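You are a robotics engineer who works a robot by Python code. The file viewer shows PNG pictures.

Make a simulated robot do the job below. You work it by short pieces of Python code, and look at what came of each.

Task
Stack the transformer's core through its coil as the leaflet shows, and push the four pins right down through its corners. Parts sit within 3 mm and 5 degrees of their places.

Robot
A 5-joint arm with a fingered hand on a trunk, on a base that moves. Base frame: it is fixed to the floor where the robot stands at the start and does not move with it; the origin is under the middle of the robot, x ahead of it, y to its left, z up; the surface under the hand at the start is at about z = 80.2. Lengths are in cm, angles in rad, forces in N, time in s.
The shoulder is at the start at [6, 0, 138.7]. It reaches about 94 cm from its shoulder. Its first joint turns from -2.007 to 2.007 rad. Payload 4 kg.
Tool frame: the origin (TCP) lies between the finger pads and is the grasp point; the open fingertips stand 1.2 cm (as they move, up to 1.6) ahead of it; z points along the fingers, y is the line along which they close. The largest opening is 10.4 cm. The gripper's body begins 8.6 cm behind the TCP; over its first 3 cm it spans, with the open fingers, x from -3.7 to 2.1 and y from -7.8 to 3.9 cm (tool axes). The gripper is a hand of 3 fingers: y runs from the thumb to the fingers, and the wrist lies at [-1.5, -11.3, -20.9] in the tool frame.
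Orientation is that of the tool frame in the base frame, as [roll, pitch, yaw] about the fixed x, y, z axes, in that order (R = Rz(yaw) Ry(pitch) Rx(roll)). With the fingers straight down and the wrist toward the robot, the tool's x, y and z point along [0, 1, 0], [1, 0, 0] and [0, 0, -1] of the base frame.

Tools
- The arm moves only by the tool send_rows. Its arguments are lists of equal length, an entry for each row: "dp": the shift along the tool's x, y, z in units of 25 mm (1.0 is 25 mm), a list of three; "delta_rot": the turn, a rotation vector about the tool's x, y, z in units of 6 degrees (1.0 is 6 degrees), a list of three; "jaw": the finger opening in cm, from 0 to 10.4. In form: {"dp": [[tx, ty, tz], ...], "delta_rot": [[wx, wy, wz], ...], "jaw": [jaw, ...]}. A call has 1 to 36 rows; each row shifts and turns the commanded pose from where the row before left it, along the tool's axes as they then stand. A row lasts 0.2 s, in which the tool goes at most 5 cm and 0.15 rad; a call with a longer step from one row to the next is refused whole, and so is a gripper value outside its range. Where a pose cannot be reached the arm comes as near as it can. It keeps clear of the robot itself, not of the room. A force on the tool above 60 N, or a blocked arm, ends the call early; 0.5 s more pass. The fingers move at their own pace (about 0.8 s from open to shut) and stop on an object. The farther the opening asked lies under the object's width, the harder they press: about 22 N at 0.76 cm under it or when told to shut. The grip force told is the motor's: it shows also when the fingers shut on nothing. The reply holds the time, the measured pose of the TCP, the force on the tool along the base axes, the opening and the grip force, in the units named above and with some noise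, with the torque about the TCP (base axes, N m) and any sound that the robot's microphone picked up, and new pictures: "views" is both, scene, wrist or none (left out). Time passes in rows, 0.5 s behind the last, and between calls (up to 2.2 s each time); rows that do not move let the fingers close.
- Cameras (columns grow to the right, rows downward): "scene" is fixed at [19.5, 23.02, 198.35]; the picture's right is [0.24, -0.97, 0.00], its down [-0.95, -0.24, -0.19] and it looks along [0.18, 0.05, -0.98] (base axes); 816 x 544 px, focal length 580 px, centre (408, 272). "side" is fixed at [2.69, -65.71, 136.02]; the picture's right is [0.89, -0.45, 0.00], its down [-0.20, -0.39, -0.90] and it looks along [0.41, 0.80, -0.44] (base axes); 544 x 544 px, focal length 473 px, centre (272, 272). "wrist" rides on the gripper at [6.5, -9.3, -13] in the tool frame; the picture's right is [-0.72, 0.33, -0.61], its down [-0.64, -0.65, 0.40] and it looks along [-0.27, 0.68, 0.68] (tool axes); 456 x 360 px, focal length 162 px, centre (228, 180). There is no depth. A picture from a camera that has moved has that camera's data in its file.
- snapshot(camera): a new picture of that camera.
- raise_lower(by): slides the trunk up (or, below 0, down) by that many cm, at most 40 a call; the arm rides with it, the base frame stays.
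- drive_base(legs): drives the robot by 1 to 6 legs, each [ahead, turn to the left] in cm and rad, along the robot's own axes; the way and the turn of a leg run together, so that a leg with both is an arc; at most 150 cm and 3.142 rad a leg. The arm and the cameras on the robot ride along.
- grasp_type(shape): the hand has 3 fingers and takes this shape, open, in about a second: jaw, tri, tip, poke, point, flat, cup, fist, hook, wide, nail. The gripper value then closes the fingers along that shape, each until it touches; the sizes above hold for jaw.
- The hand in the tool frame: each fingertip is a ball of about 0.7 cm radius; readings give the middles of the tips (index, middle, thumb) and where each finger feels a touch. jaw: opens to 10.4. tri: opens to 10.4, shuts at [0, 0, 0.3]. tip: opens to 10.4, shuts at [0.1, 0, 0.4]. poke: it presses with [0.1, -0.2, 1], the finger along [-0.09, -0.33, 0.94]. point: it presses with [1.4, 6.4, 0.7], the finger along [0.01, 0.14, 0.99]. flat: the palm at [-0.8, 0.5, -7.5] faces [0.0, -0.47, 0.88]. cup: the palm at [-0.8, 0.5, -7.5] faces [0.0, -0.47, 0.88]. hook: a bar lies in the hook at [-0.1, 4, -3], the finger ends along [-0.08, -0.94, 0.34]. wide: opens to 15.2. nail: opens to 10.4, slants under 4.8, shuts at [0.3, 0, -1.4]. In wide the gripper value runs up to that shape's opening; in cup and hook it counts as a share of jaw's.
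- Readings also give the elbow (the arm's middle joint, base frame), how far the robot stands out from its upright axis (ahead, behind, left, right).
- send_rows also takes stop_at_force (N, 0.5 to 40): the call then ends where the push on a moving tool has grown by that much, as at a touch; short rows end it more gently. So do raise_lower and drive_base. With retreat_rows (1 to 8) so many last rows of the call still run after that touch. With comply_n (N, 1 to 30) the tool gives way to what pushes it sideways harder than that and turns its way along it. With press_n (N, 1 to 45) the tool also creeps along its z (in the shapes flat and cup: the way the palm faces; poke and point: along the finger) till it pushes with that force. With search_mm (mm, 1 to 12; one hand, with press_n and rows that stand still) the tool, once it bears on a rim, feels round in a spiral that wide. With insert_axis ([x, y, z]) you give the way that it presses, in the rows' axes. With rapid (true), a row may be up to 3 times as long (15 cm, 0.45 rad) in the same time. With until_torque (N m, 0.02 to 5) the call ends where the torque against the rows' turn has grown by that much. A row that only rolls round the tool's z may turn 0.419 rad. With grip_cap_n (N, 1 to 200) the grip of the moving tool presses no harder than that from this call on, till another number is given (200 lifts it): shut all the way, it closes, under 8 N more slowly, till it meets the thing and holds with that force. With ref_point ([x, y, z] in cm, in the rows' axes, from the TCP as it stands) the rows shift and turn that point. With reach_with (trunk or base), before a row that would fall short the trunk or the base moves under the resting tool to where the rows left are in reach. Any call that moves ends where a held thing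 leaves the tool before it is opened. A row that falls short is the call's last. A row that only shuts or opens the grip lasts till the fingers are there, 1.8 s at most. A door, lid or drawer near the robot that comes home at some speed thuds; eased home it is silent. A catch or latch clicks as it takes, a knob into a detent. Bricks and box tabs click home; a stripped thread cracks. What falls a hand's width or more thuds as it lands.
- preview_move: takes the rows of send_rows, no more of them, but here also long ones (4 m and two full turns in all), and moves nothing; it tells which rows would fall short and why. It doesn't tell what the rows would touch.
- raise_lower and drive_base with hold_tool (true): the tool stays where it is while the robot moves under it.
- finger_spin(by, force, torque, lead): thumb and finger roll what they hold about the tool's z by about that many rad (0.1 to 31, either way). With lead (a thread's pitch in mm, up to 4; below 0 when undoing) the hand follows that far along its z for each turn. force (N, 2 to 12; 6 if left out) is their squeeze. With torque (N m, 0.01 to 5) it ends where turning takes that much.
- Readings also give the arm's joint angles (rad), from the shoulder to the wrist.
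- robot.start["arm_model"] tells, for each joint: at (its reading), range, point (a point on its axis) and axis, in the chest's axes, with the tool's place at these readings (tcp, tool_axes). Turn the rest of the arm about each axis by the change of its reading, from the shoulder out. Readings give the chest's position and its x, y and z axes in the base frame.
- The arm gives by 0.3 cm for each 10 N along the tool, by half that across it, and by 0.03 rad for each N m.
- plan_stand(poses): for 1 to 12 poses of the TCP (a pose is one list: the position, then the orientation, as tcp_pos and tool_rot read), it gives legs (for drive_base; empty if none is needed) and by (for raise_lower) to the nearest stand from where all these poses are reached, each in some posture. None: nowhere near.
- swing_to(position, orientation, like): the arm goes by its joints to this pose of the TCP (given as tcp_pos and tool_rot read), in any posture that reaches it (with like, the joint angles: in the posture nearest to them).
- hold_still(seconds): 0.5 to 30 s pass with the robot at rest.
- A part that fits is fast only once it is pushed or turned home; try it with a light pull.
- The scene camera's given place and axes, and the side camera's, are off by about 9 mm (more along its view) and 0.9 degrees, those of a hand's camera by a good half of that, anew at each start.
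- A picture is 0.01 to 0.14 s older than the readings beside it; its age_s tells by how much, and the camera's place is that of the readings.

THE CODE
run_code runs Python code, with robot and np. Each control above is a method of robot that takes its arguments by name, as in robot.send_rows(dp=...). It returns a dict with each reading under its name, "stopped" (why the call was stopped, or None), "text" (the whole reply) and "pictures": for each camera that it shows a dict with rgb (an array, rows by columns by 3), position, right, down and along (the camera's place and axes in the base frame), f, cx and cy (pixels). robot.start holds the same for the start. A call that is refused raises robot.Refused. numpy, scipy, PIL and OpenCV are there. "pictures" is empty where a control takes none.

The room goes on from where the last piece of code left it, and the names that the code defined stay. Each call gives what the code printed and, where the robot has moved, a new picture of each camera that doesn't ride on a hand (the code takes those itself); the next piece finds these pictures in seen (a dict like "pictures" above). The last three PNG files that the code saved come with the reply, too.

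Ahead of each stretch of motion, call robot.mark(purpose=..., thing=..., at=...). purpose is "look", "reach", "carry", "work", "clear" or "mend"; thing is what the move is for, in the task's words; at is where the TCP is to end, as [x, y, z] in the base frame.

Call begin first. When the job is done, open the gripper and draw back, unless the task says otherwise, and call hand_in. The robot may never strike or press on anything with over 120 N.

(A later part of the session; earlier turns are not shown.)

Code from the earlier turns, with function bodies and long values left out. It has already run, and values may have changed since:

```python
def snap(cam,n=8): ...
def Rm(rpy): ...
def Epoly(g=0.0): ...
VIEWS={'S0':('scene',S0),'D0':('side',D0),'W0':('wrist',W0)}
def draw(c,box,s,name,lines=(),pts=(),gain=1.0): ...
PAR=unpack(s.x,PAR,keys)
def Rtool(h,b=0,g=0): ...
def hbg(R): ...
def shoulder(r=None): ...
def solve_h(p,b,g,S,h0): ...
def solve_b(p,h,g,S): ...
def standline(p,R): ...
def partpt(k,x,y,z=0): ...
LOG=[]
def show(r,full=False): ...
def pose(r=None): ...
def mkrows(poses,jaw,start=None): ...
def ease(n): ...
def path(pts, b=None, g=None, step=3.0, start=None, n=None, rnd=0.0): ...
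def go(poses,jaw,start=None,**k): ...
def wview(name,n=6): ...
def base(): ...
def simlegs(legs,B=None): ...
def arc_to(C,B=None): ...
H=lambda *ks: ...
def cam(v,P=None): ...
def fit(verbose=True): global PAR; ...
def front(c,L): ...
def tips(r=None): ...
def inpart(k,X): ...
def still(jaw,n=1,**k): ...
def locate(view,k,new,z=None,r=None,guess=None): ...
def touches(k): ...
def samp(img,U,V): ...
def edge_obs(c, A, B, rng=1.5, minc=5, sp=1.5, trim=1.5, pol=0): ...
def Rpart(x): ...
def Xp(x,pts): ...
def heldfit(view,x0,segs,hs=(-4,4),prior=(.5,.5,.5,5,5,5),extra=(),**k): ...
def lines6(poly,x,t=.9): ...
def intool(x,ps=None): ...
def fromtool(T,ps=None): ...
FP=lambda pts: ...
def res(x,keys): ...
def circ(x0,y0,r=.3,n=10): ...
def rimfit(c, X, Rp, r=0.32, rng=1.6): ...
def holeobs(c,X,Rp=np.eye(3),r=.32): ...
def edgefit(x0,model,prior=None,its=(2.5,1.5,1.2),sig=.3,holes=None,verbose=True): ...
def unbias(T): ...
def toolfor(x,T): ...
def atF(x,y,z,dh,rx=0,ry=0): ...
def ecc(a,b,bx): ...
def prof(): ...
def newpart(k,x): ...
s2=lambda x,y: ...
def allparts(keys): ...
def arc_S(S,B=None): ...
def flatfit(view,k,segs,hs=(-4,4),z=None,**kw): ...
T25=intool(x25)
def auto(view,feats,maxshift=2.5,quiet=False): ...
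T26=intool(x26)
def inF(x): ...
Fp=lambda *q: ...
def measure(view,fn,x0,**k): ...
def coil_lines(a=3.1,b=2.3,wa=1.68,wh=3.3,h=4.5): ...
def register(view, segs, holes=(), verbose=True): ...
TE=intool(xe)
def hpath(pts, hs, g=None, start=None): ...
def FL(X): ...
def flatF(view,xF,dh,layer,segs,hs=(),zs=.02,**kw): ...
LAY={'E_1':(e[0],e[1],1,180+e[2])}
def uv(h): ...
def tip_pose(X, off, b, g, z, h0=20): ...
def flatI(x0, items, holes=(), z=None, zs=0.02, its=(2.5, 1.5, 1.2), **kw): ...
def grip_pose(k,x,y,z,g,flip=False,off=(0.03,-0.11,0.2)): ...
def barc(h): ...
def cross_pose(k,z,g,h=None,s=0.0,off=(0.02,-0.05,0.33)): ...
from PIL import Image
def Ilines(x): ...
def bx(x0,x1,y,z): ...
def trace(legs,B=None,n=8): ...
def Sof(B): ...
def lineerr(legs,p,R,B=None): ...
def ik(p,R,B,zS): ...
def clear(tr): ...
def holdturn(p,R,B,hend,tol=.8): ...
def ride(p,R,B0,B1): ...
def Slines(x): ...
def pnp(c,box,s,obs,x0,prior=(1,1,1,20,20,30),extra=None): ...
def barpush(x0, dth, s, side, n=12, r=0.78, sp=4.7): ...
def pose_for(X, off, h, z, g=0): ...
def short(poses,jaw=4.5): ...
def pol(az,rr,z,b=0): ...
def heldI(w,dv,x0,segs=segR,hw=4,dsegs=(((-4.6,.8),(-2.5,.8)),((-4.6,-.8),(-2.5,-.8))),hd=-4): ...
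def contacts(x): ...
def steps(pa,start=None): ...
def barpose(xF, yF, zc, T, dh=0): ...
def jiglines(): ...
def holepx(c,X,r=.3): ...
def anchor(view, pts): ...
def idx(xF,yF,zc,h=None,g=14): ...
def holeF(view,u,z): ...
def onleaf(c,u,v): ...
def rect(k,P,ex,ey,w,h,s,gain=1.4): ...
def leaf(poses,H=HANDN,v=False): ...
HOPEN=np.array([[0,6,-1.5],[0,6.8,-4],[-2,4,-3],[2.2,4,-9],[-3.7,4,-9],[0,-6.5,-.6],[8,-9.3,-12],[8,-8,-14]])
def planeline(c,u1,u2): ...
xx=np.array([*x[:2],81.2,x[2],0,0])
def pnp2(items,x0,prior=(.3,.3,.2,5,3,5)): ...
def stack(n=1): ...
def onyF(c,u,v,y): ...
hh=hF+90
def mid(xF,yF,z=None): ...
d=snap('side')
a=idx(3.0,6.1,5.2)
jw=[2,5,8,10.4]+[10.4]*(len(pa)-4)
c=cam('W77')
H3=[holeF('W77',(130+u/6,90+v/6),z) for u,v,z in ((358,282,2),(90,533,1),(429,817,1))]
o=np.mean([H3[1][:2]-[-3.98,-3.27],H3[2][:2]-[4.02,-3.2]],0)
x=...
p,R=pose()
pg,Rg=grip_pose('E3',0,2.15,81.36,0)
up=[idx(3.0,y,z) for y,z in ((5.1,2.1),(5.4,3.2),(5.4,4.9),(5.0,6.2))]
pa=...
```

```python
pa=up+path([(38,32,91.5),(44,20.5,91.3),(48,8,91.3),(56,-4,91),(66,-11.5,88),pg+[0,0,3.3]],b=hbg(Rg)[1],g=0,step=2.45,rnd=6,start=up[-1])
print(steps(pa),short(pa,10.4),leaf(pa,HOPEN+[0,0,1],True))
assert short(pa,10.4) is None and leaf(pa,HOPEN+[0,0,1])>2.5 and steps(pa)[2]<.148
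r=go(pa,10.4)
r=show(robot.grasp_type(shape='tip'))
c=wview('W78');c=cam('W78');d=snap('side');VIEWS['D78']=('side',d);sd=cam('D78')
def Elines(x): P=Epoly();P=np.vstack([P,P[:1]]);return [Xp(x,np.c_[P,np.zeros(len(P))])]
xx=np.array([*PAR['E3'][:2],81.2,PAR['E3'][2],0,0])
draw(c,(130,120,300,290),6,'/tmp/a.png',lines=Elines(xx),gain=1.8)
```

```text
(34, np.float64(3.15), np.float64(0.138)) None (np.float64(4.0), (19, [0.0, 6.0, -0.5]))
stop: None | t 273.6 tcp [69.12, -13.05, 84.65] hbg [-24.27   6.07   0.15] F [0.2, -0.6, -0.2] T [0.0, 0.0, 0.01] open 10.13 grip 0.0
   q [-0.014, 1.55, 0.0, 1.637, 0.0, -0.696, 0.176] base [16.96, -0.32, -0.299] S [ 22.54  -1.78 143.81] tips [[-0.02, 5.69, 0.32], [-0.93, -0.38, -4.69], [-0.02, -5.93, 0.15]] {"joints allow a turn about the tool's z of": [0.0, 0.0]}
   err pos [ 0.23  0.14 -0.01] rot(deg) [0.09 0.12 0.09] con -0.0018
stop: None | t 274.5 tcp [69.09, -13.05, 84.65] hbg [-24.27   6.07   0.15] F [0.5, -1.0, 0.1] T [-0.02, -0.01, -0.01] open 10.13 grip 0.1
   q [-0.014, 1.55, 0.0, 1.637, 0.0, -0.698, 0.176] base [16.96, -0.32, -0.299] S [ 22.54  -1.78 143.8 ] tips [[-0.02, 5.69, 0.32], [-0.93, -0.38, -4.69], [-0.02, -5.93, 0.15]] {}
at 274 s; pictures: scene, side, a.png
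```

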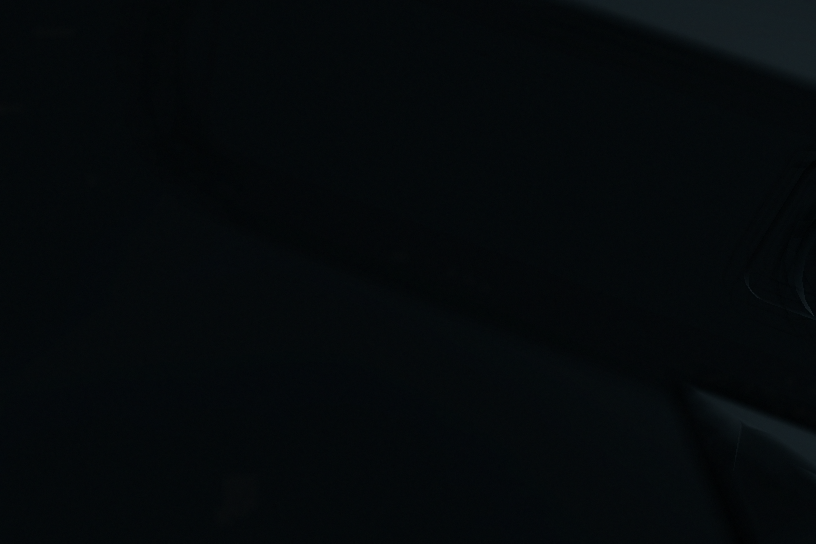

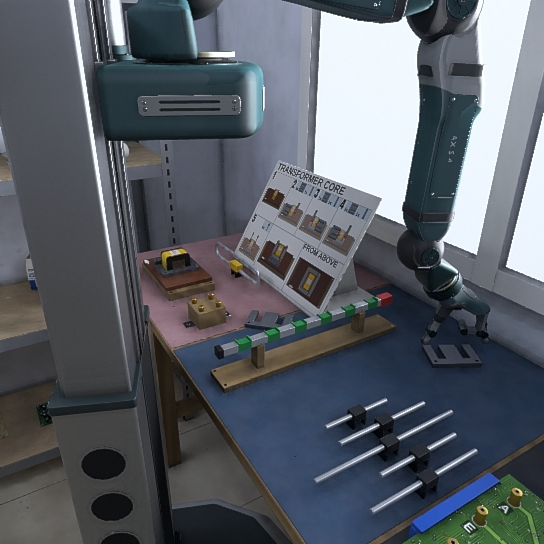

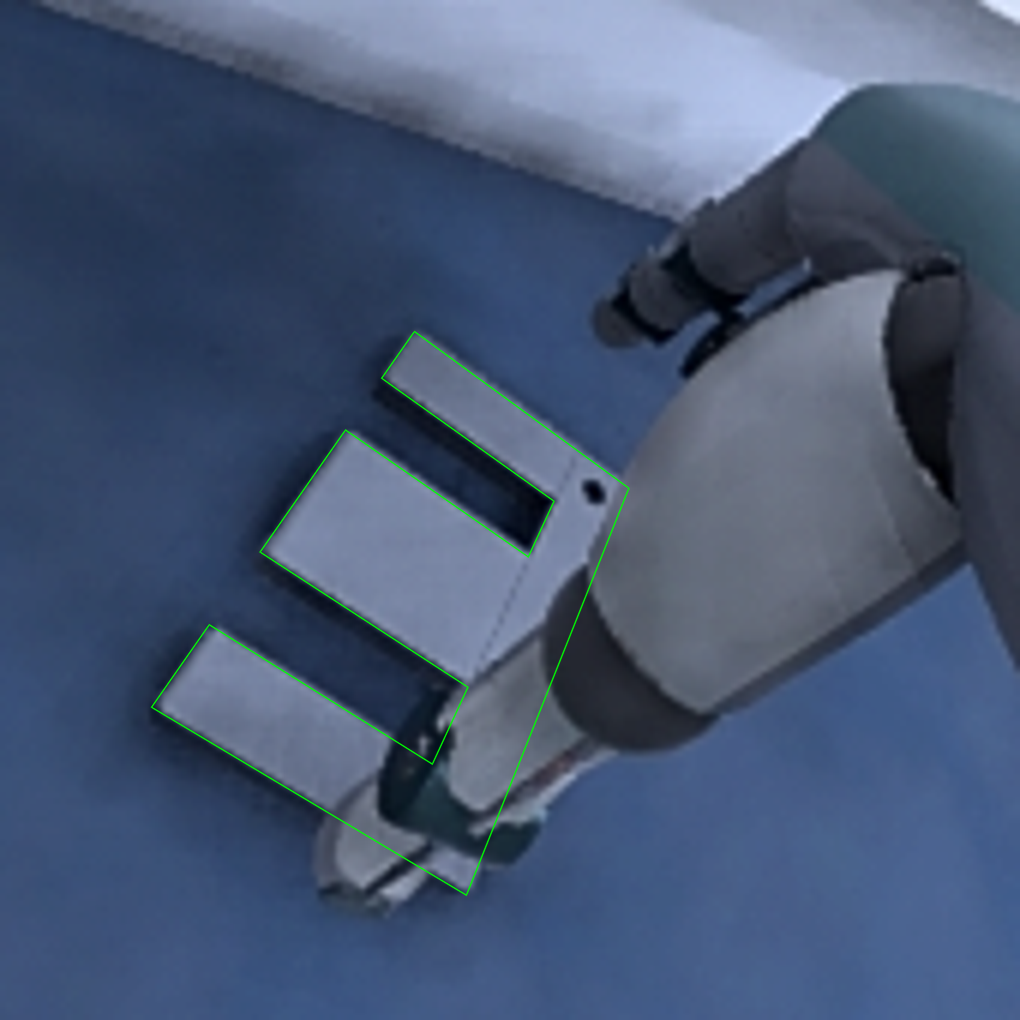

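```python
import inspect
for i,r in enumerate(LOG[:60]):
    print(i,r['time'],r['stopped'],r['tcp_pos'],hbg(Rm(r['tool_rot'])).round(1),'F',r['wrist_force'],'T',r['wrist_torque'],'op',r['opening'],'g',r['grasp_force'],r.get('shape'),r['fingertips'][0],r['fingertips'][2],r.get('touch'))
wview('W79');c=cam('W79')
draw(c,(100,60,356,300),4,'w.png',lines=Elines(np.r_[partpt('E3',0,0),PAR['E3'][2],0,0]))
s=snap('scene');Image.fromarray(s['rgb']).save('s.png');d=snap('side');Image.fromarray(d['rgb']).resize((1088,1088),Image.BICUBIC).save('d.png')
```

```text
1 g 0.0 wide [0.65, 3.96, 0.4] [-0.05, -4.13, 0.3] [None, None, [-0.47, -4.33, 1.02]]
19 48.2 None [49.86, -14.73, 81.52] [-43.4   5.3  -1.7] F [-0.4, 1.3, 4.9] T [0.14, 0.18, -0.03] op 5.69 g 16.3 wide [0.69, 3.26, 0.46] [-0.11, -4.07, 0.25] [[0.56, 2.92, 0.38], [-1.07, 2.88, 0.37], [-0.14, -3.66, 0.49]]
20 50.3 None [49.97, -14.77, 82.54] [-43.4   5.4  -2. ] F [0.6, -0.1, -4.0] T [0.02, -0.07, -0.01] op 5.72 g 15.6 wide [0.58, 3.4, 0.41] [0.03, -3.89, 0.34] [[0.7, 3.04, 0.47], [-1.14, 2.96, 0.44], [-0.02, -3.4, 0.35]]
21 52.0 None [49.41, -14.4, 84.87] [-43.4   5.6  -2. ] F [-0.1, -0.7, -3.7] T [-0.05, -0.03, 0.0] op 5.72 g 16.1 wide [0.58, 3.4, 0.41] [0.03, -3.89, 0.34] [[0.57, 3.05, 0.42], [-1.08, 2.89, 0.36], [0.03, -3.42, 0.34]]
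22 56.1 stopped in row 19: the held thing left the tool; the commanded pose is now the measured one [37.11, 17.92, 91.24] [-20.5   4.7  -1.6] F [-0.1, 0.0, 0.1] T [0.0, -0.03, 0.02] op 2.01 g 0.0 wide [0.64, 1.6, 0.33] [-0.03, -1.71, 0.29] None
23 57.6 None [36.94, 18.0, 91.31] [-20.4   4.6  -1.6] F [0.1, -0.4, -0.6] T [-0.02, 0.01, -0.02] op 9.44 g 0.1 nail [0.12, 5.51, 0.38] [0.05, -5.73, 0.16] None
24 58.9 None [36.94, 18.0, 91.31] [-20.4   4.6  -1.6] F [-0.5, -0.3, 0.6] T [0.0, 0.04, -0.01] op 4.6 g 0.0 nail [0.08, 2.93, -1.38] [0.09, -3.11, -1.4] None
25 60.2 None [36.94, 18.0, 91.31] [-20.4   4.6  -1.6] F [0.1, -0.2, 0.1] T [0.0, 0.02, -0.01] op 3.2 g 0.0 nail [0.19, 2.36, -1.38] [0.09, -2.44, -1.56] None
26 61.6 None [36.94, 18.0, 91.31] [-20.4   4.6  -1.6] F [0.2, -0.1, -0.1] T [-0.01, 0.02, 0.0] op 1.59 g 0.0 nail [0.29, 1.55, -1.23] [0.23, -1.68, -1.46] None
27 62.5 None [36.94, 18.0, 91.31] [-20.4   4.6  -1.6] F [0.3, -0.1, 0.2] T [0.0, -0.02, -0.01] op 9.29 g 0.1 tip [0.02, 5.7, 0.1] [0.11, -5.84, 0.24] None
28 64.2 None [39.06, 14.48, 91.33] [-36.6   4.5  -1.6] F [-0.1, 0.8, -1.0] T [0.01, -0.01, 0.04] op 10.38 g 0.1 tip [-0.02, 5.83, 0.26] [-0.04, -6.03, 0.2] None
29 66.0 None [36.87, 10.37, 82.89] [-43.8   5.9  -0.2] F [0.7, -0.1, -0.1] T [0.02, -0.03, 0.03] op 3.37 g 0.1 tip [0.05, 2.34, 0.35] [-0.06, -2.46, 0.35] None
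30 67.9 None [36.59, 10.4, 81.5] [-43.7   5.9  -0.3] F [-0.5, 0.3, 3.5] T [0.0, 0.01, -0.08] op 3.47 g 0.0 tip [-0.01, 2.28, 0.33] [-0.08, -2.39, 0.34] [[0.03, 3.16, 0.23], None, [0.01, -2.97, 0.18]]
31 68.8 None [36.49, 10.42, 81.38] [-43.8   5.9  -0.1] F [1.0, 0.2, 1.5] T [0.03, 0.01, -0.01] op 2.96 g 7.6 tip [0.12, 1.98, 0.4] [0.04, -2.12, 0.29] [[0.13, 1.61, 0.33], None, [-0.03, -1.71, 0.41]]
32 69.7 None [36.51, 10.41, 81.36] [-43.8   5.9  -0.2] F [-0.4, -1.2, 6.5] T [0.06, 0.11, 0.01] op 3.18 g 8.1 tip [0.02, 2.14, 0.45] [-0.02, -2.33, 0.21] [[-0.04, 1.61, 0.48], None, [-0.3, -2.07, 0.72]]
33 70.8 None [36.47, 10.41, 81.37] [-43.8   5.9  -0.1] F [-1.1, 0.2, 6.0] T [0.03, 0.02, -0.03] op 2.71 g 14.2 tip [0.13, 1.88, 0.47] [0.1, -2.21, 0.27] [[0.11, 1.57, 0.46], None, [-0.08, -1.86, 0.46]]
34 73.0 None [36.5, 10.52, 82.94] [-43.8   5.9  -0.1] F [0.4, 0.7, -3.1] T [0.02, 0.02, -0.01] op 2.74 g 13.1 tip [0.07, 2.04, 0.38] [-0.01, -2.17, 0.26] [[0.11, 1.51, 0.4], None, [-0.04, -1.67, 0.23]]
35 77.1 None [35.42, 24.91, 87.95] [-28.6   5.7  -0. ] F [0.4, 0.0, -4.0] T [0.0, 0.01, -0.01] op 2.73 g 12.5 tip [0.0, 1.96, 0.35] [-0.01, -2.17, 0.26] [[0.0, 1.52, 0.49], None, [-0.07, -1.8, 0.31]]
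36 80.4 None [31.78, 38.54, 89.77] [-10.6   5.6  -0. ] F [0.3, -0.3, -3.4] T [-0.03, 0.0, -0.01] op 2.73 g 12.5 tip [0.0, 1.96, 0.35] [-0.1, -2.24, 0.33] [[0.0, 1.49, 0.37], None, [-0.03, -1.68, 0.24]]
37 84.6 None [29.92, 51.29, 85.4] [ 7.1  7.2 -0.8] F [0.7, -0.6, -4.2] T [-0.01, 0.0, -0.01] op 2.73 g 12.5 tip [0.0, 1.96, 0.35] [-0.1, -2.24, 0.33] [[0.01, 1.52, 0.35], None, [-0.13, -1.67, 0.33]]
38 86.7 stopped in row 8: the force on the tool changed by as much as was asked; the commanded pose now lies on the row's line, as far along as the tool got [30.02, 50.77, 84.46] [ 3.2  9.4 -0.8] F [-0.6, -0.3, -1.6] T [-0.02, 0.04, 0.03] op 2.6 g 10.9 tip [0.0, 1.96, 0.35] [-0.05, -2.2, 0.35] [[0.1, 1.61, 0.44], None, [0.03, -1.67, 0.22]]
39 88.6 None [30.07, 49.38, 84.61] [ 3.4  7.7 -0.9] F [0.0, 2.0, -3.2] T [-0.04, -0.01, 0.03] op 2.6 g 9.1 tip [0.0, 1.96, 0.35] [-0.05, -2.2, 0.35] [[0.03, 1.58, 0.36], [-1.79, 2.46, -3.42], [-0.04, -1.67, 0.36]]
40 90.8 None [29.84, 51.87, 86.68] [ 7.   8.  -0.9] F [-0.4, 0.0, 0.0] T [0.01, 0.0, 0.03] op 3.51 g 0.0 tip [0.02, 2.41, 0.36] [-0.02, -2.51, 0.34] None
41 91.7 None [29.83, 51.9, 86.67] [ 7.   8.  -0.9] F [0.2, 0.1, 0.0] T [0.01, -0.01, 0.0] op 9.93 g 0.1 jaw [0.53, 5.66, 0.34] [0.02, -5.89, 0.25] None
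42 93.2 None [29.67, 53.94, 84.53] [10.9  7.3 -1.3] F [1.2, 0.8, 2.2] T [-0.01, 0.1, 0.01] op 6.57 g 0.1 jaw [0.6, 3.89, 0.39] [-0.09, -3.96, 0.29] [None, [-1.48, 3.9, 1.18], [-0.59, -4.2, 1.03]]
43 95.5 None [29.93, 50.3, 84.52] [11.2  3.3 -0.9] F [0.5, 1.5, 3.4] T [-0.05, 0.09, -0.01] op 6.0 g 1.2 jaw [0.65, 3.83, 0.44] [0.11, -3.51, 0.37] [None, [-1.58, 3.81, 0.56], [-0.4, -3.8, 1.0]]
44 97.0 None [29.96, 50.09, 84.44] [12.2  2.2 -1. ] F [0.1, 0.7, -0.2] T [0.02, -0.03, -0.05] op 6.46 g 1.3 jaw [0.65, 3.83, 0.44] [0.07, -3.75, 0.43] [None, [-1.73, 3.86, 0.35], [-0.6, -3.89, 0.35]]
45 97.9 None [29.96, 49.79, 84.5] [12.1  2.1 -1.1] F [0.6, 0.7, -0.1] T [-0.01, 0.02, 0.01] op 6.31 g 0.7 jaw [0.67, 3.91, 0.46] [0.06, -3.97, 0.26] [None, [-1.7, 4.07, 0.33], [-0.73, -4.1, 0.21]]
46 100.0 None [41.99, 60.5, 88.34] [25.8 -2.  -0.7] F [0.4, -0.3, 0.1] T [-0.02, 0.01, 0.02] op 6.45 g 0.1 jaw [0.58, 3.97, 0.35] [0.01, -3.98, 0.31] None
47 100.9 None [41.99, 60.5, 88.32] [25.6 -1.8 -0.8] F [-0.8, 0.7, -0.1] T [-0.02, -0.03, -0.02] op 9.12 g 0.1 tip [-0.01, 5.75, 0.22] [0.01, -5.9, 0.2] None
48 105.7 None [51.52, 65.02, 81.69] [25.5 -1.5 -0.5] F [0.3, 0.7, -0.5] T [-0.02, 0.0, 0.02] op 6.67 g 0.1 tip [0.13, 4.04, 0.43] [0.1, -4.06, 0.32] None
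49 108.8 None [49.9, 59.32, 81.61] [21.1 -1.4 -0.8] F [-0.3, 0.0, 0.4] T [0.03, -0.01, 0.01] op 6.67 g 0.0 tip [0.13, 4.04, 0.43] [0.1, -4.06, 0.32] [None, None, [-0.68, -4.22, 0.39]]
50 110.5 None [49.7, 59.57, 81.58] [21.1 -1.2 -0.7] F [-0.4, 0.0, 0.2] T [-0.01, 0.0, 0.0] op 10.39 g 0.0 tip [0.07, 5.72, 0.18] [0.02, -5.96, 0.2] None
51 112.1 None [49.73, 56.7, 82.01] [ 8.5  5.8 -0.2] F [0.1, -0.7, -0.2] T [-0.03, -0.02, -0.03] op 10.39 g 0.0 tip [0.07, 5.72, 0.18] [0.02, -5.96, 0.2] None
52 113.8 None [49.61, 56.52, 81.01] [ 8.5  5.7 -0.2] F [0.2, -1.5, 3.7] T [-0.01, 0.12, 0.0] op 10.38 g 0.0 tip [0.07, 5.72, 0.18] [0.05, -6.01, 0.03] [[-0.1, 5.83, 0.86], None, [-0.09, -6.01, 0.83]]
53 114.9 None [49.57, 56.52, 81.01] [ 8.5  5.7 -0.2] F [0.7, -0.1, 4.3] T [0.01, 0.04, -0.03] op 9.02 g 3.5 tip [0.0, 5.28, 0.33] [0.0, -5.6, 0.18] [[0.03, 4.97, 0.42], None, [-0.09, -5.39, 0.53]]
54 117.6 stopped in row 10: the held thing left the tool; the commanded pose is now the measured one [49.53, 56.59, 82.54] [ 8.5  5.7 -0.2] F [-0.1, -0.4, -1.0] T [-0.03, 0.03, -0.02] op 9.43 g 10.1 tip [0.11, 3.27, 0.83] [0.02, -4.05, 0.58] None
55 120.1 None [48.7, 56.3, 83.31] [ 43.4 -20.6  -0.5] F [-0.1, -0.2, -0.4] T [0.02, -0.01, 0.01] op 6.41 g 0.0 tip [0.02, 4.03, 0.29] [-0.03, -4.08, 0.31] None
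56 124.5 None [49.24, 64.96, 81.82] [ 50.8 -20.7  -1.2] F [0.6, -0.4, 0.3] T [0.02, 0.0, 0.0] op 6.53 g 0.2 tip [0.02, 4.03, 0.29] [-0.03, -4.08, 0.31] [None, None, [0.13, -3.46, 0.58]]
57 126.4 None [50.3, 60.56, 81.88] [ 50.  -23.7  -0.6] F [0.3, 0.0, 0.2] T [0.02, -0.01, 0.01] op 2.49 g 0.1 tip [0.12, 1.53, 0.24] [-0.01, -1.83, 0.23] None
58 128.1 stopped in row 5: the force on the tool changed by as much as was asked; the commanded pose now lies on the row's line, as far along as the tool got [50.47, 60.56, 81.46] [ 50.  -23.7  -0.6] F [0.6, -0.2, 0.7] T [-0.05, 0.05, -0.03] op 2.57 g 0.0 tip [0.06, 1.99, 0.42] [0.0, -2.0, 0.29] [None, None, [0.35, -2.36, 1.13]]
59 129.5 None [50.5, 60.59, 81.4] [ 50.  -23.8  -0.8] F [-0.4, 1.1, 1.2] T [0.05, 0.04, 0.06] op 1.52 g 22.0 tip [0.22, 1.03, 0.3] [-0.32, -1.38, 0.13] [[0.1, 0.77, 0.22], None, [-0.17, -0.77, 0.15]]
at 274 s; pictures: w.png, s.png, d.png
```

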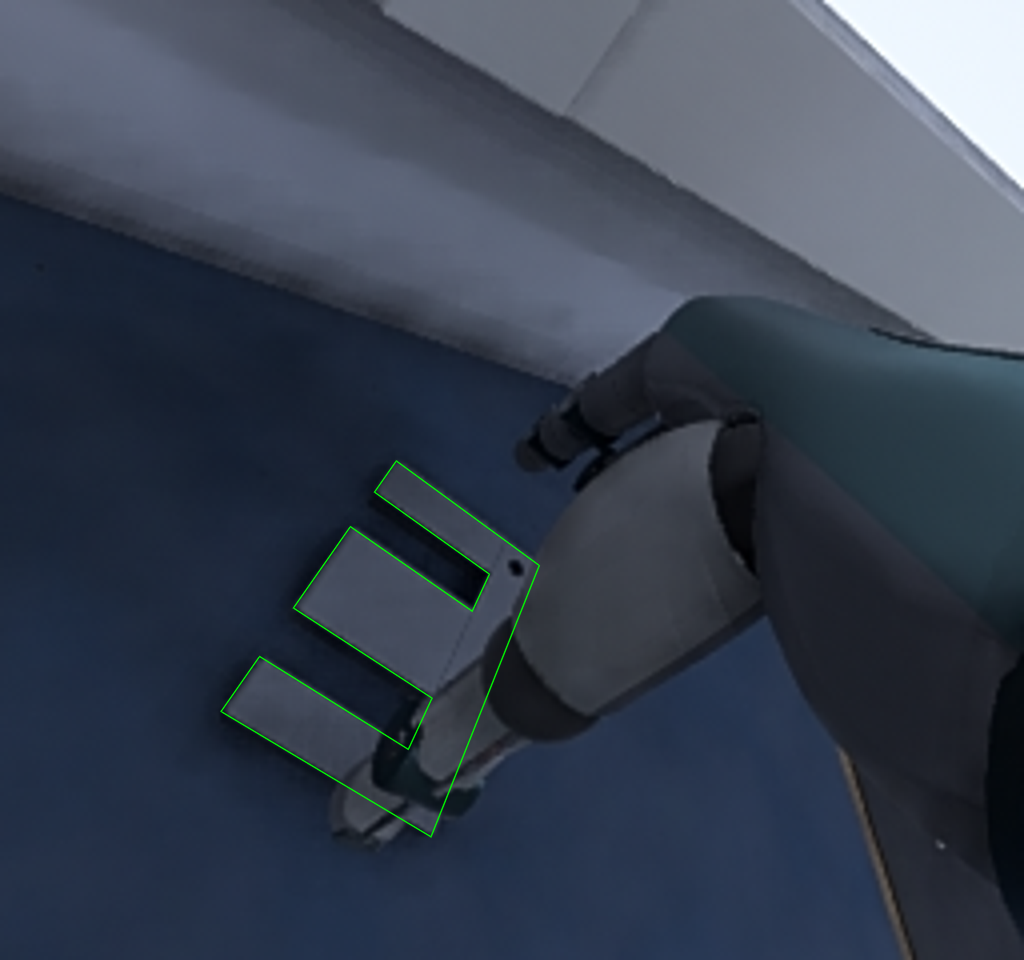

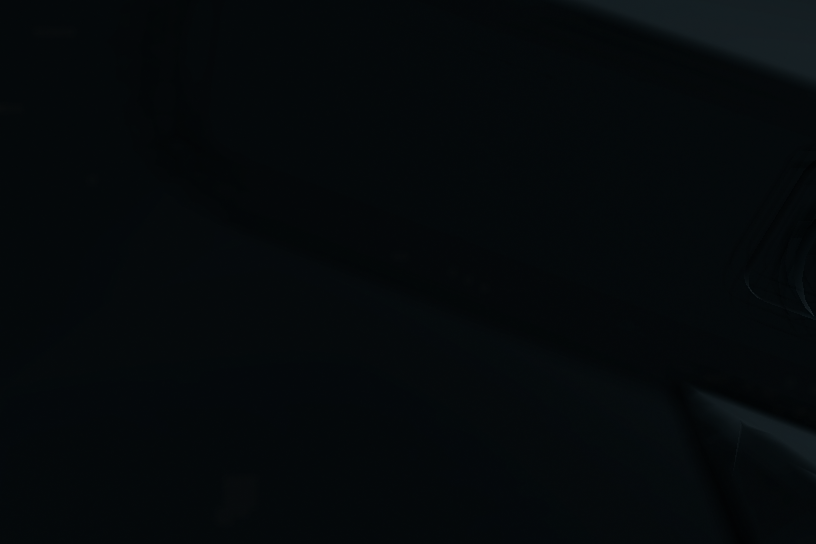

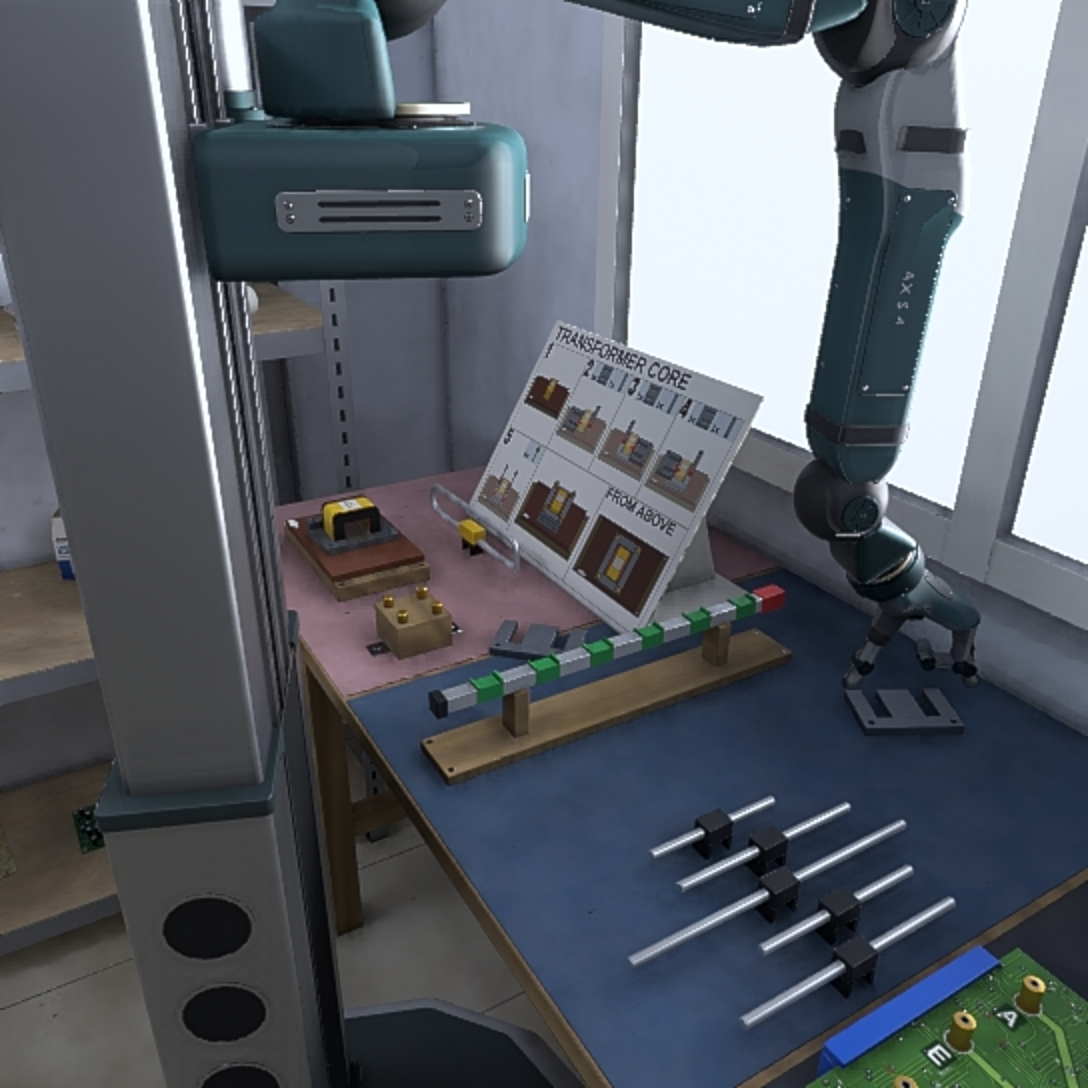

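```python
pg,Rg=grip_pose('E3',0,2.15,81.36,0);print(pg,hbg(Rg))
robot.mark(purpose='reach',thing='E plate of the core',at=pg.round(2).tolist())
p0,R0=pose()
pts=[p0+(pg+[0,0,1.35]-p0)*t for t in ease(4)]
pa=hpath(pts,hbg(Rg)[0],g=0)
r=go(pa,3.5,grip_cap_n=200)
print(inpart('E3',tips()))
wview('W80');c=cam('W80')
draw(c,(100,100,300,300),5,'w.png',lines=Elines(np.r_[partpt('E3',0,0),PAR['E3'][2],0,0]),pts=list(tips()),gain=1.5)
```

```text
[ 68.89 -13.19  81.36] [-24.35   6.08  -0.  ]
stop: None | t 275.7 tcp [68.9, -13.38, 82.71] hbg [-24.33   6.02   0.09] F [-0.5, -0.3, 0.4] T [0.0, 0.02, 0.01] open 4.12 grip 2.1
   q [-0.01, 1.611, 0.0, 1.574, 0.0, -0.693, 0.173] base [16.96, -0.32, -0.299] S [ 22.54  -1.78 143.8 ] tips [[0.2, 2.48, 0.45], [-0.85, -0.45, -4.77], [0.0, -2.53, 0.19]] {"joints allow a turn about the tool's z of": [0.0, 0.0]}
   err pos [ 0.01 -0.19  0.  ] rot(deg) [-0.02  0.11  0.02] con 0.0024
[[ 2.68  2.18  1.08]
 [-0.24  0.58  6.16]
 [-2.33  1.95  1.32]]
at 276 s; pictures: scene, side, w.png
```

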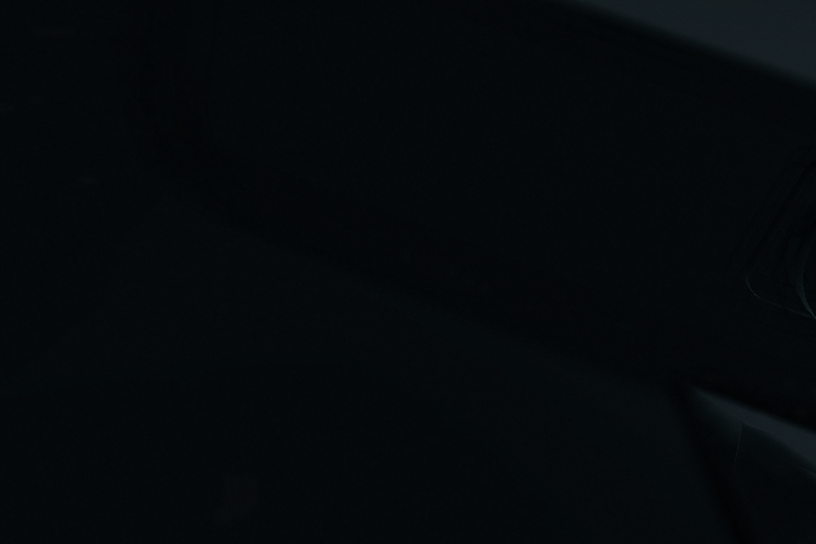

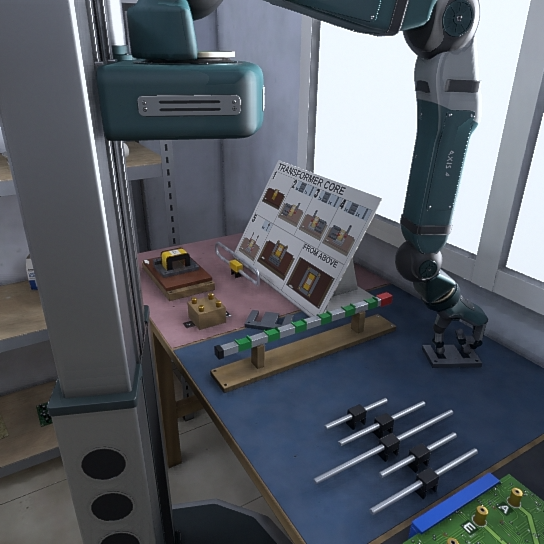

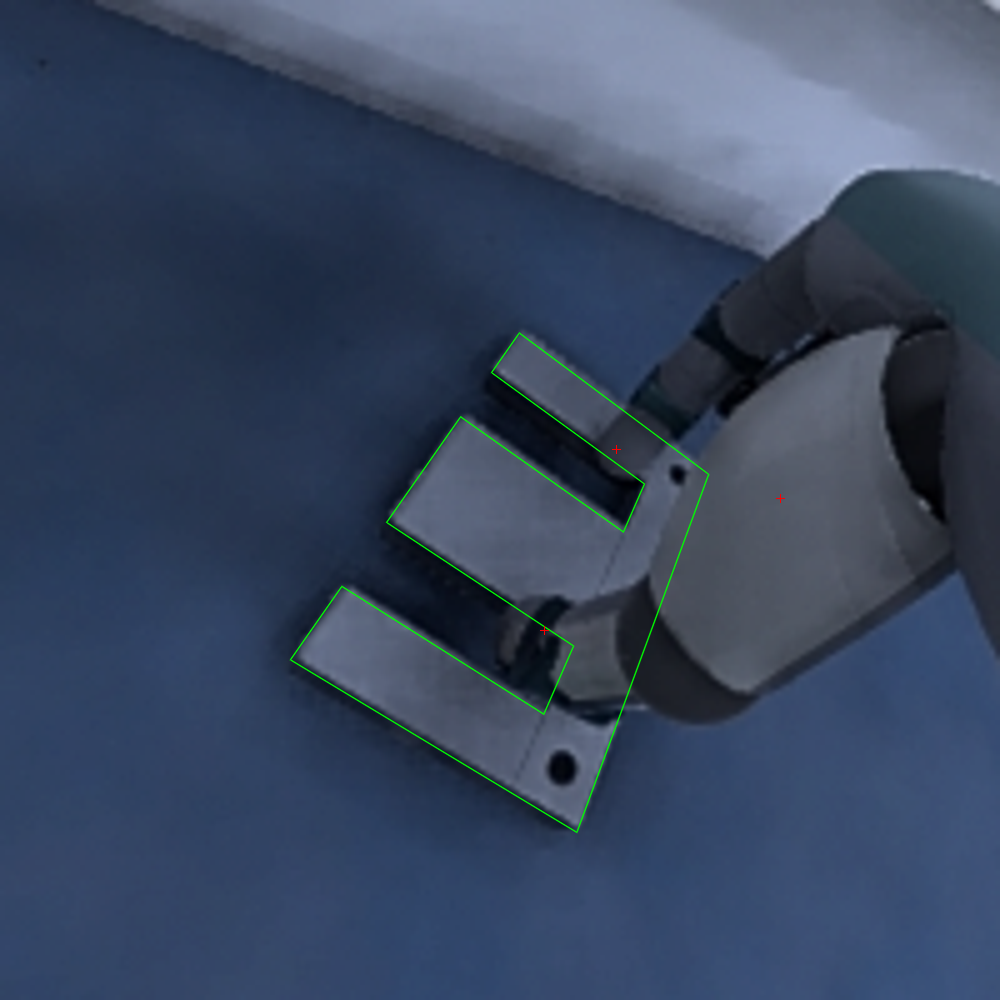

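```python
p0,R0=pose()
tg=pg+[-0.03,-0.03,0]
pts=[p0+(tg-p0)*t for t in (.25,.5,.72,.88,1)]
pa=hpath(pts,hbg(Rg)[0],g=0)
r=go(pa,3.5,stop_at_force=5)
print(inpart('E3',tips()),touches('E3'))
wview('W81');c=cam('W81')
draw(c,(100,100,300,300),5,'w.png',lines=Elines(np.r_[partpt('E3',0,0),PAR['E3'][2],0,0]),pts=list(tips()),gain=1.5)
```

```text
stop: None | t 277.2 tcp [68.87, -13.13, 81.35] hbg [-24.34   6.13  -0.03] F [-1.0, 0.9, 3.9] T [0.02, -0.02, -0.02] open 3.1 grip 0.1
   q [-0.014, 1.646, 0.0, 1.534, 0.0, -0.691, 0.175] base [16.96, -0.31, -0.299] S [ 22.48  -1.61 143.83] tips [[0.03, 2.27, 0.38], [-0.87, -0.36, -4.72], [-0.03, -2.38, 0.3]] {'touch': [[0.04, 3.1, 0.21], None, [-0.02, -3.03, 0.25]], "joints allow a turn about the tool's z of": [0.0, 0.0]}
   err pos [ 0.01  0.09 -0.01] rot(deg) [ 0.06 -0.07  0.01] con 0.0025
[[ 2.34  2.21 -0.23]
 [-0.29  0.77  4.75]
 [-2.31  2.15 -0.16]] [array([ 3.17,  2.21, -0.06]), None, array([-2.96,  2.15, -0.11])]
at 277 s; pictures: scene, side, w.png
```

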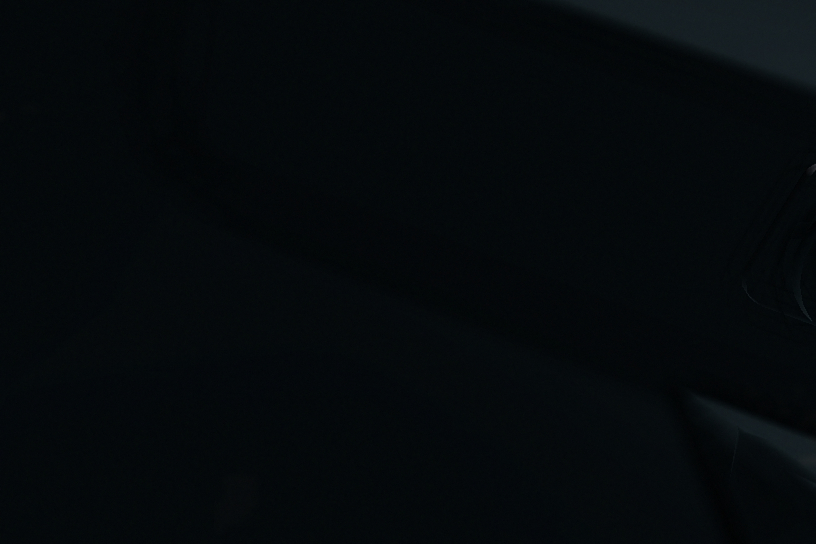

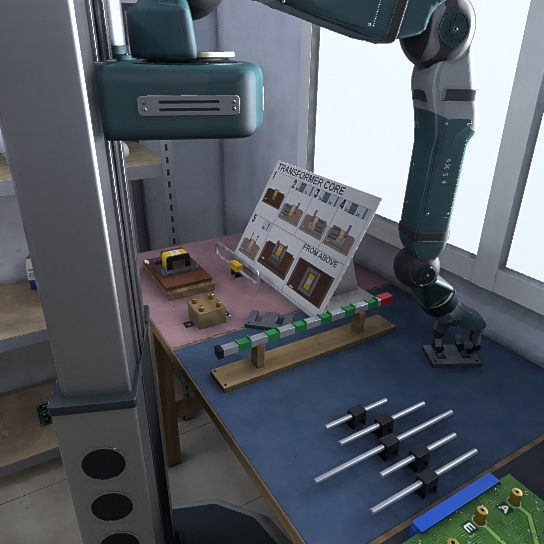

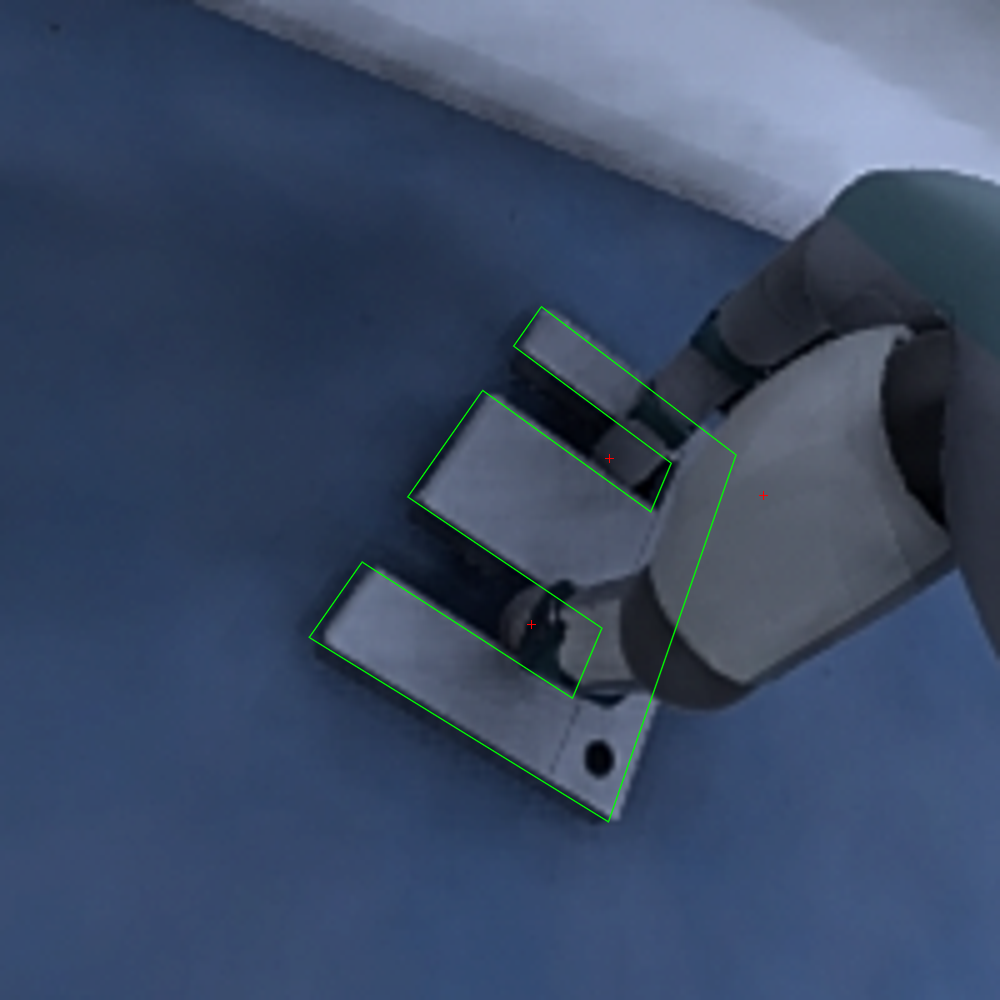

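```python
segE=[((4.8,1.2),(4.8,5.6)),((3.2,5.6),(4.8,5.6)),((-1.6,5.6),(1.6,5.6)),((-4.8,5.6),(-3.2,5.6)),((-4.8,-.8),(-4.8,5.6)),((-4.8,-.8),(-3.5,-.8)),((-1.6,3.2),(-1.6,5.6)),((-3.2,3),(-3.2,5.6)),((1.6,3),(1.6,5.6))]
for v in ('W80','W81'):
    x0=np.r_[partpt('E3',0,0),PAR['E3'][2],0,0]
    x=heldfit(v,x0,segE if v=='W80' else segE[:0]+[((4.8,3.2),(4.8,5.6))]+segE[1:],hs=(-4,),prior=(.5,.5,.03,5,.2,.2))
    T=intool(x,VIEWS[v][1]['pose']);print(v,T[0], 'pinch in part',T[1].T@(np.array([0,-.05,.34])-T[0]))
print(T25[1].T@(np.array([0,-.1,.34])-T25[0]),T26[1].T@(np.array([0,-.1,.34])-T26[0]),TE[1].T@(np.array([0,-.1,.34])-TE[0]))
draw(cam('W81'),(100,100,300,300),5,'w.png',lines=Elines(x),pts=list(tips()),gain=1.5)
```

```text
fit [68.012, -15.104, 81.239, -24.105, 0.09, -0.959] +- [0.02 0.02 0.03 0.15 0.25 0.29]
 seg res [0.02, -0.01, 0.09, -0.15, 0.07, 0.02, 0.16, -0.11, -0.15] [array([-0.03, -0.06])]
W80 [-2.08 -0.1   1.26] pinch in part [0.08 1.97 1.13]
fit [67.957, -15.25, 81.226, -23.971, 0.092, -0.923] +- [0.02 0.01 0.03 0.15 0.25 0.26]
 seg res [-0.03, 0.15, 0.0, -0.06, 0.05, 0.01, 0.17, -0.14, -0.14] [array([-0.05, -0.1 ])]
W81 [-2.31  0.04 -0.12] pinch in part [-0.08  2.34 -0.22]
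[ 0.26  2.24 -0.03] [0.33 1.99 0.17] [-0.05  2.05 -0.19]
at 277 s; pictures: w.png
```

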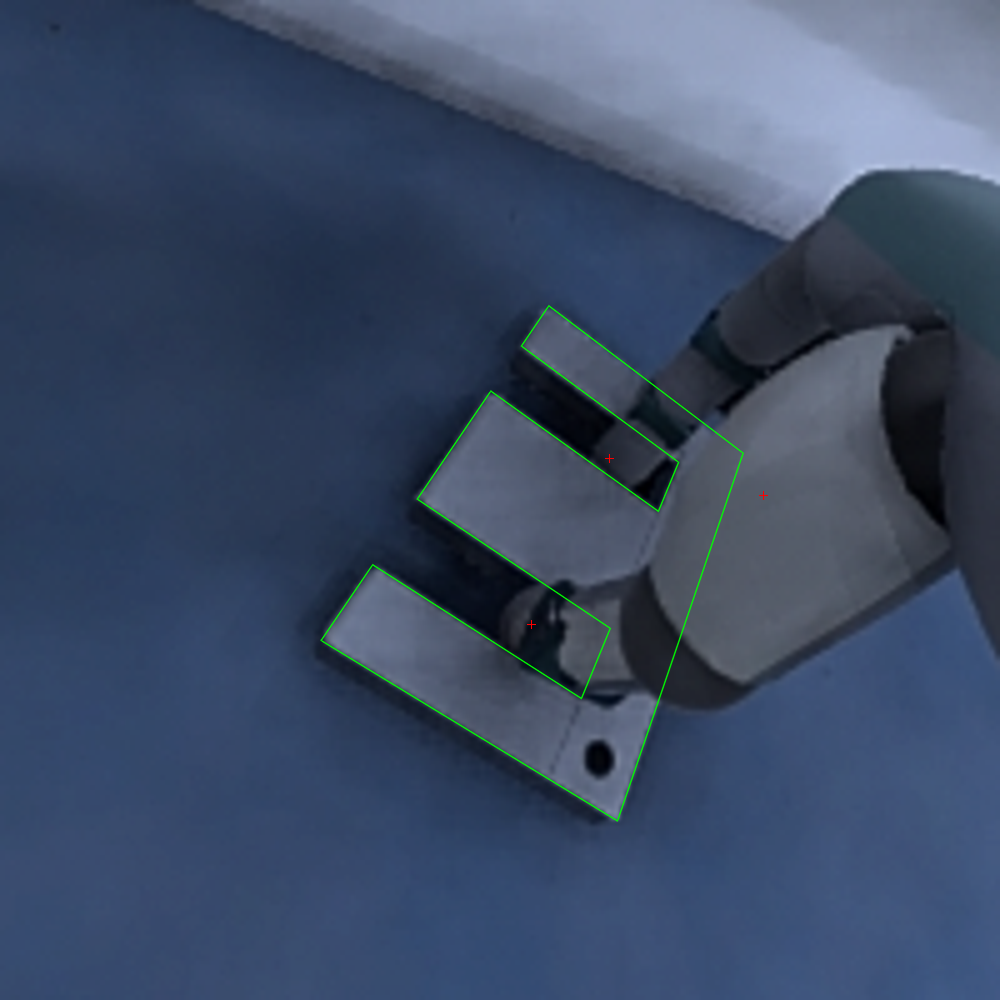

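```python
r=show(robot.send_rows(dp=[[-.16/2.5,0,0],[0,0,0],[0,0,0],[0,0,0],[0,0,0]],delta_rot=[[0,0,0]]*5,jaw=[3.5,3.1,2.75,2.3,2.3]))
wview('W82')
x=heldfit('W82',np.r_[partpt('E3',0,0),PAR['E3'][2],0,0],[((4.8,3.2),(4.8,5.6))]+segE[1:],hs=(-4,),prior=(.5,.5,.03,5,.2,.2))
T=intool(x,VIEWS['W82'][1]['pose']);print(T[0], 'pinch in part',T[1].T@(np.array([0,-.1,.34])-T[0]))
draw(cam('W82'),(100,100,300,300),5,'w.png',lines=Elines(x),pts=list(tips()),gain=1.5)
```

```text
stop: None | t 278.9 tcp [68.8, -13.25, 81.41] hbg [-24.4    6.02  -0.03] F [-0.3, 1.9, 2.1] T [0.04, 0.04, -0.01] open 2.75 grip 17.6
   q [-0.01, 1.648, 0.0, 1.532, 0.0, -0.691, 0.173] base [16.96, -0.32, -0.299] S [ 22.52  -1.59 143.82] tips [[0.03, 1.91, 0.26], [-0.89, -0.31, -5.74], [0.07, -2.13, 0.3]] {'mean force': [-0.87, 1.6, 2.31], 'touch': [[0.03, 1.61, 0.32], None, [-0.05, -1.75, 0.25]], "joints allow a turn about the tool's z of": [0.0, 0.0]}
fit [67.89, -15.334, 81.164, -24.194, 0.024, -0.56] +- [0.02 0.02 0.03 0.16 0.2  0.26]
 seg res [-0.01, 0.14, -0.04, -0.16, 0.0, 0.12, 0.2, -0.13, -0.09] [array([0.07, 0.  ])]
[-2.29  0.03  0.01] pinch in part [-0.12  2.31 -0.09]
at 279 s; pictures: scene, side, w.png
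```

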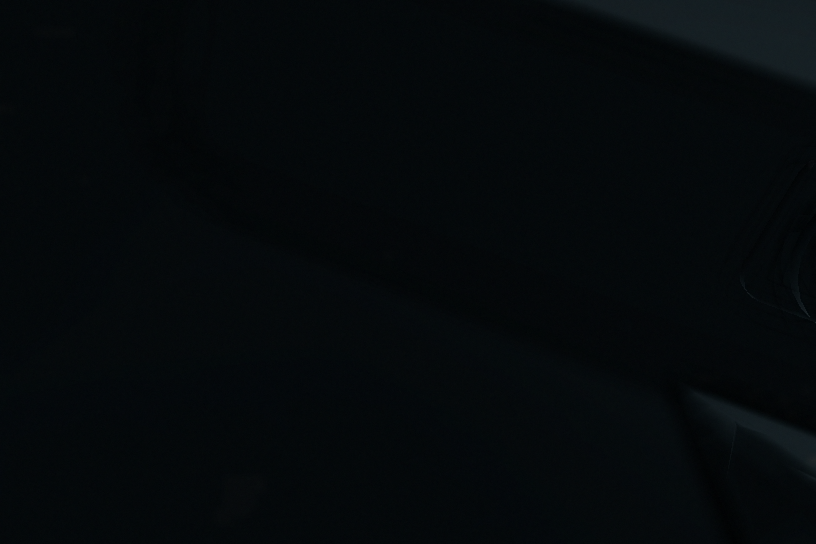

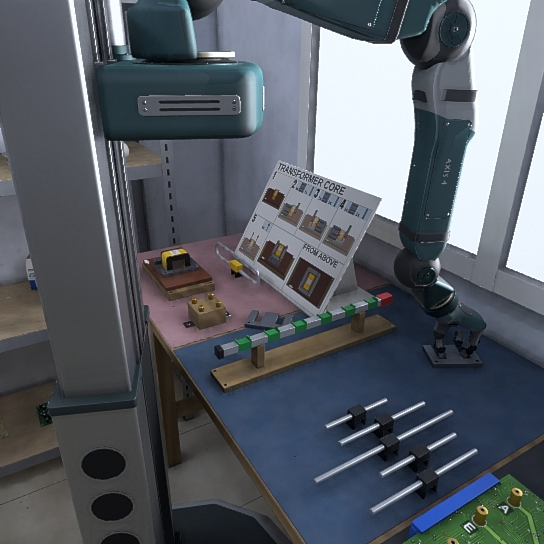

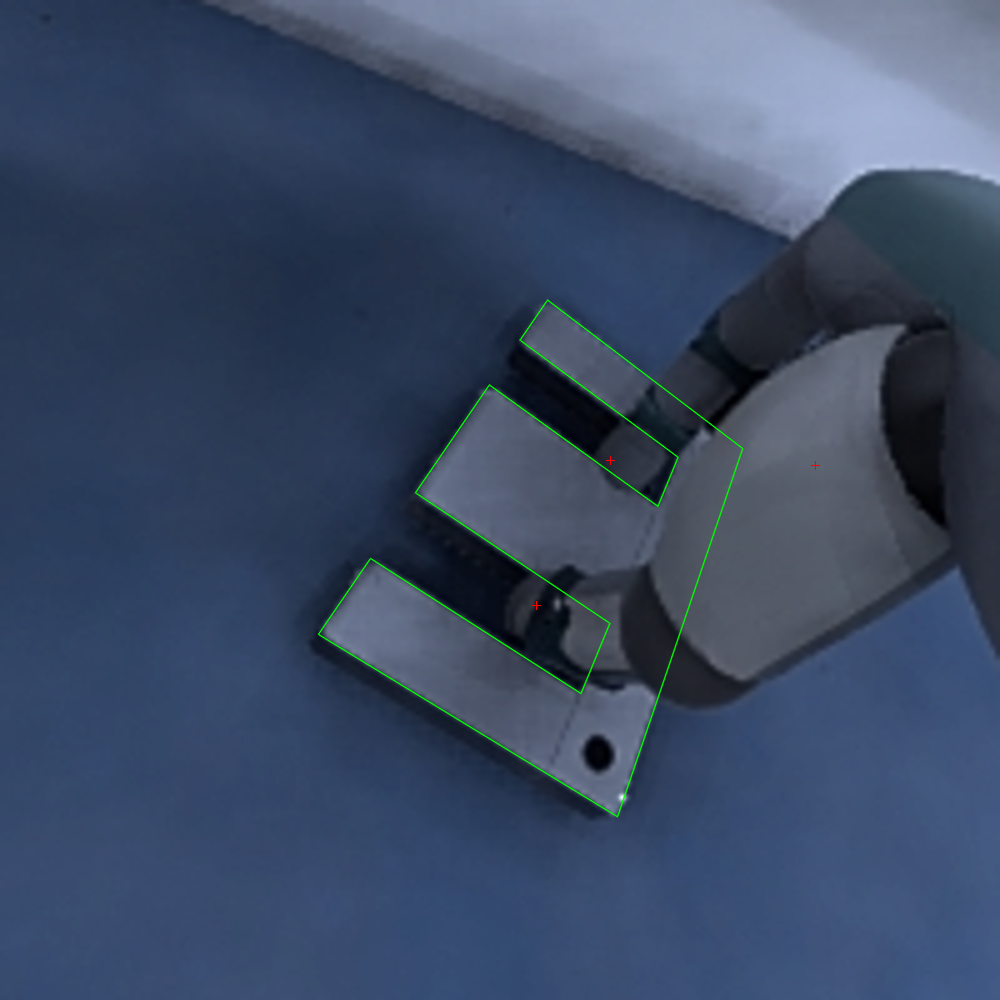

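```python
for v in ('W81','W82'):
  x=heldfit(v,np.r_[partpt('E3',0,0),PAR['E3'][2],0,0],[((4.8,3.2),(4.8,5.6))]+segE[1:],hs=(-4,),prior=(.5,.5,.5,5,5,5))
  T=intool(x,VIEWS[v][1]['pose']);print(T[0], 'pinch in part',T[1].T@(np.array([0,-.1,.34])-T[0]))
for nm in ('T22','T23','T24','T25','T26','T15','T16','T11'):
    if nm in globals():
        T=globals()[nm];print(nm,T[0],T[1].T@(np.array([0,-.1,.34])-T[0]))
print([ (k,VIEWS[k][1]['pose'][0]) for k in VIEWS if k in ('W20','W21','W22','W23','W24','W25','W26')])
ims=[draw(cam(k),(130,130,290,290),4,None,gain=1.5) for k in ('W22','W82')]
Image.fromarray(np.hstack(ims)).save('w.png')
```

```text
fit [67.953, -15.241, 81.222, -23.888, 0.517, -0.791] +- [0.02 0.02 0.03 0.18 0.59 0.31]
 seg res [0.01, 0.09, -0.04, -0.01, 0.03, 0.03, 0.2, -0.13, -0.1] [array([-0.05, -0.04])]
[-2.3   0.03 -0.12] pinch in part [-0.12  2.34 -0.23]
fit [67.9, -15.339, 81.137, -24.088, 0.325, -0.61] +- [0.02 0.02 0.04 0.23 0.67 0.32]
 seg res [0.01, 0.08, -0.03, -0.03, -0.0, 0.03, 0.2, -0.14, -0.11] [array([ 0.01, -0.01])]
[-2.29  0.04  0.03] pinch in part [-0.13  2.31 -0.08]
T23 [2.34 0.25 0.54] [ 0.37  2.34 -0.01]
T24 [2.17 0.14 0.69] [0.32 2.18 0.13]
T25 [2.22 0.17 0.6 ] [ 0.26  2.24 -0.03]
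T26 [1.96 0.18 0.77] [0.33 1.99 0.17]
T15 [ 1.83 -1.67  0.73] [-1.56  1.86  0.25]
T16 [ 1.83 -1.55  0.78] [-1.45  1.86  0.33]
T11 [1.96 0.18 0.77] [0.3 2.  0.2]
[('W20', array([39.06, 14.48, 91.33])), ('W21', array([36.87, 10.37, 82.89])), ('W22', array([36.59, 10.4 , 81.5 ])), ('W23', array([36.47, 10.41, 81.37])), ('W24', array([36.5 , 10.52, 82.94])), ('W25', array([35.42, 24.91, 87.95])), ('W26', array([31.78, 38.54, 89.77]))]
at 279 s; pictures: w.png
```

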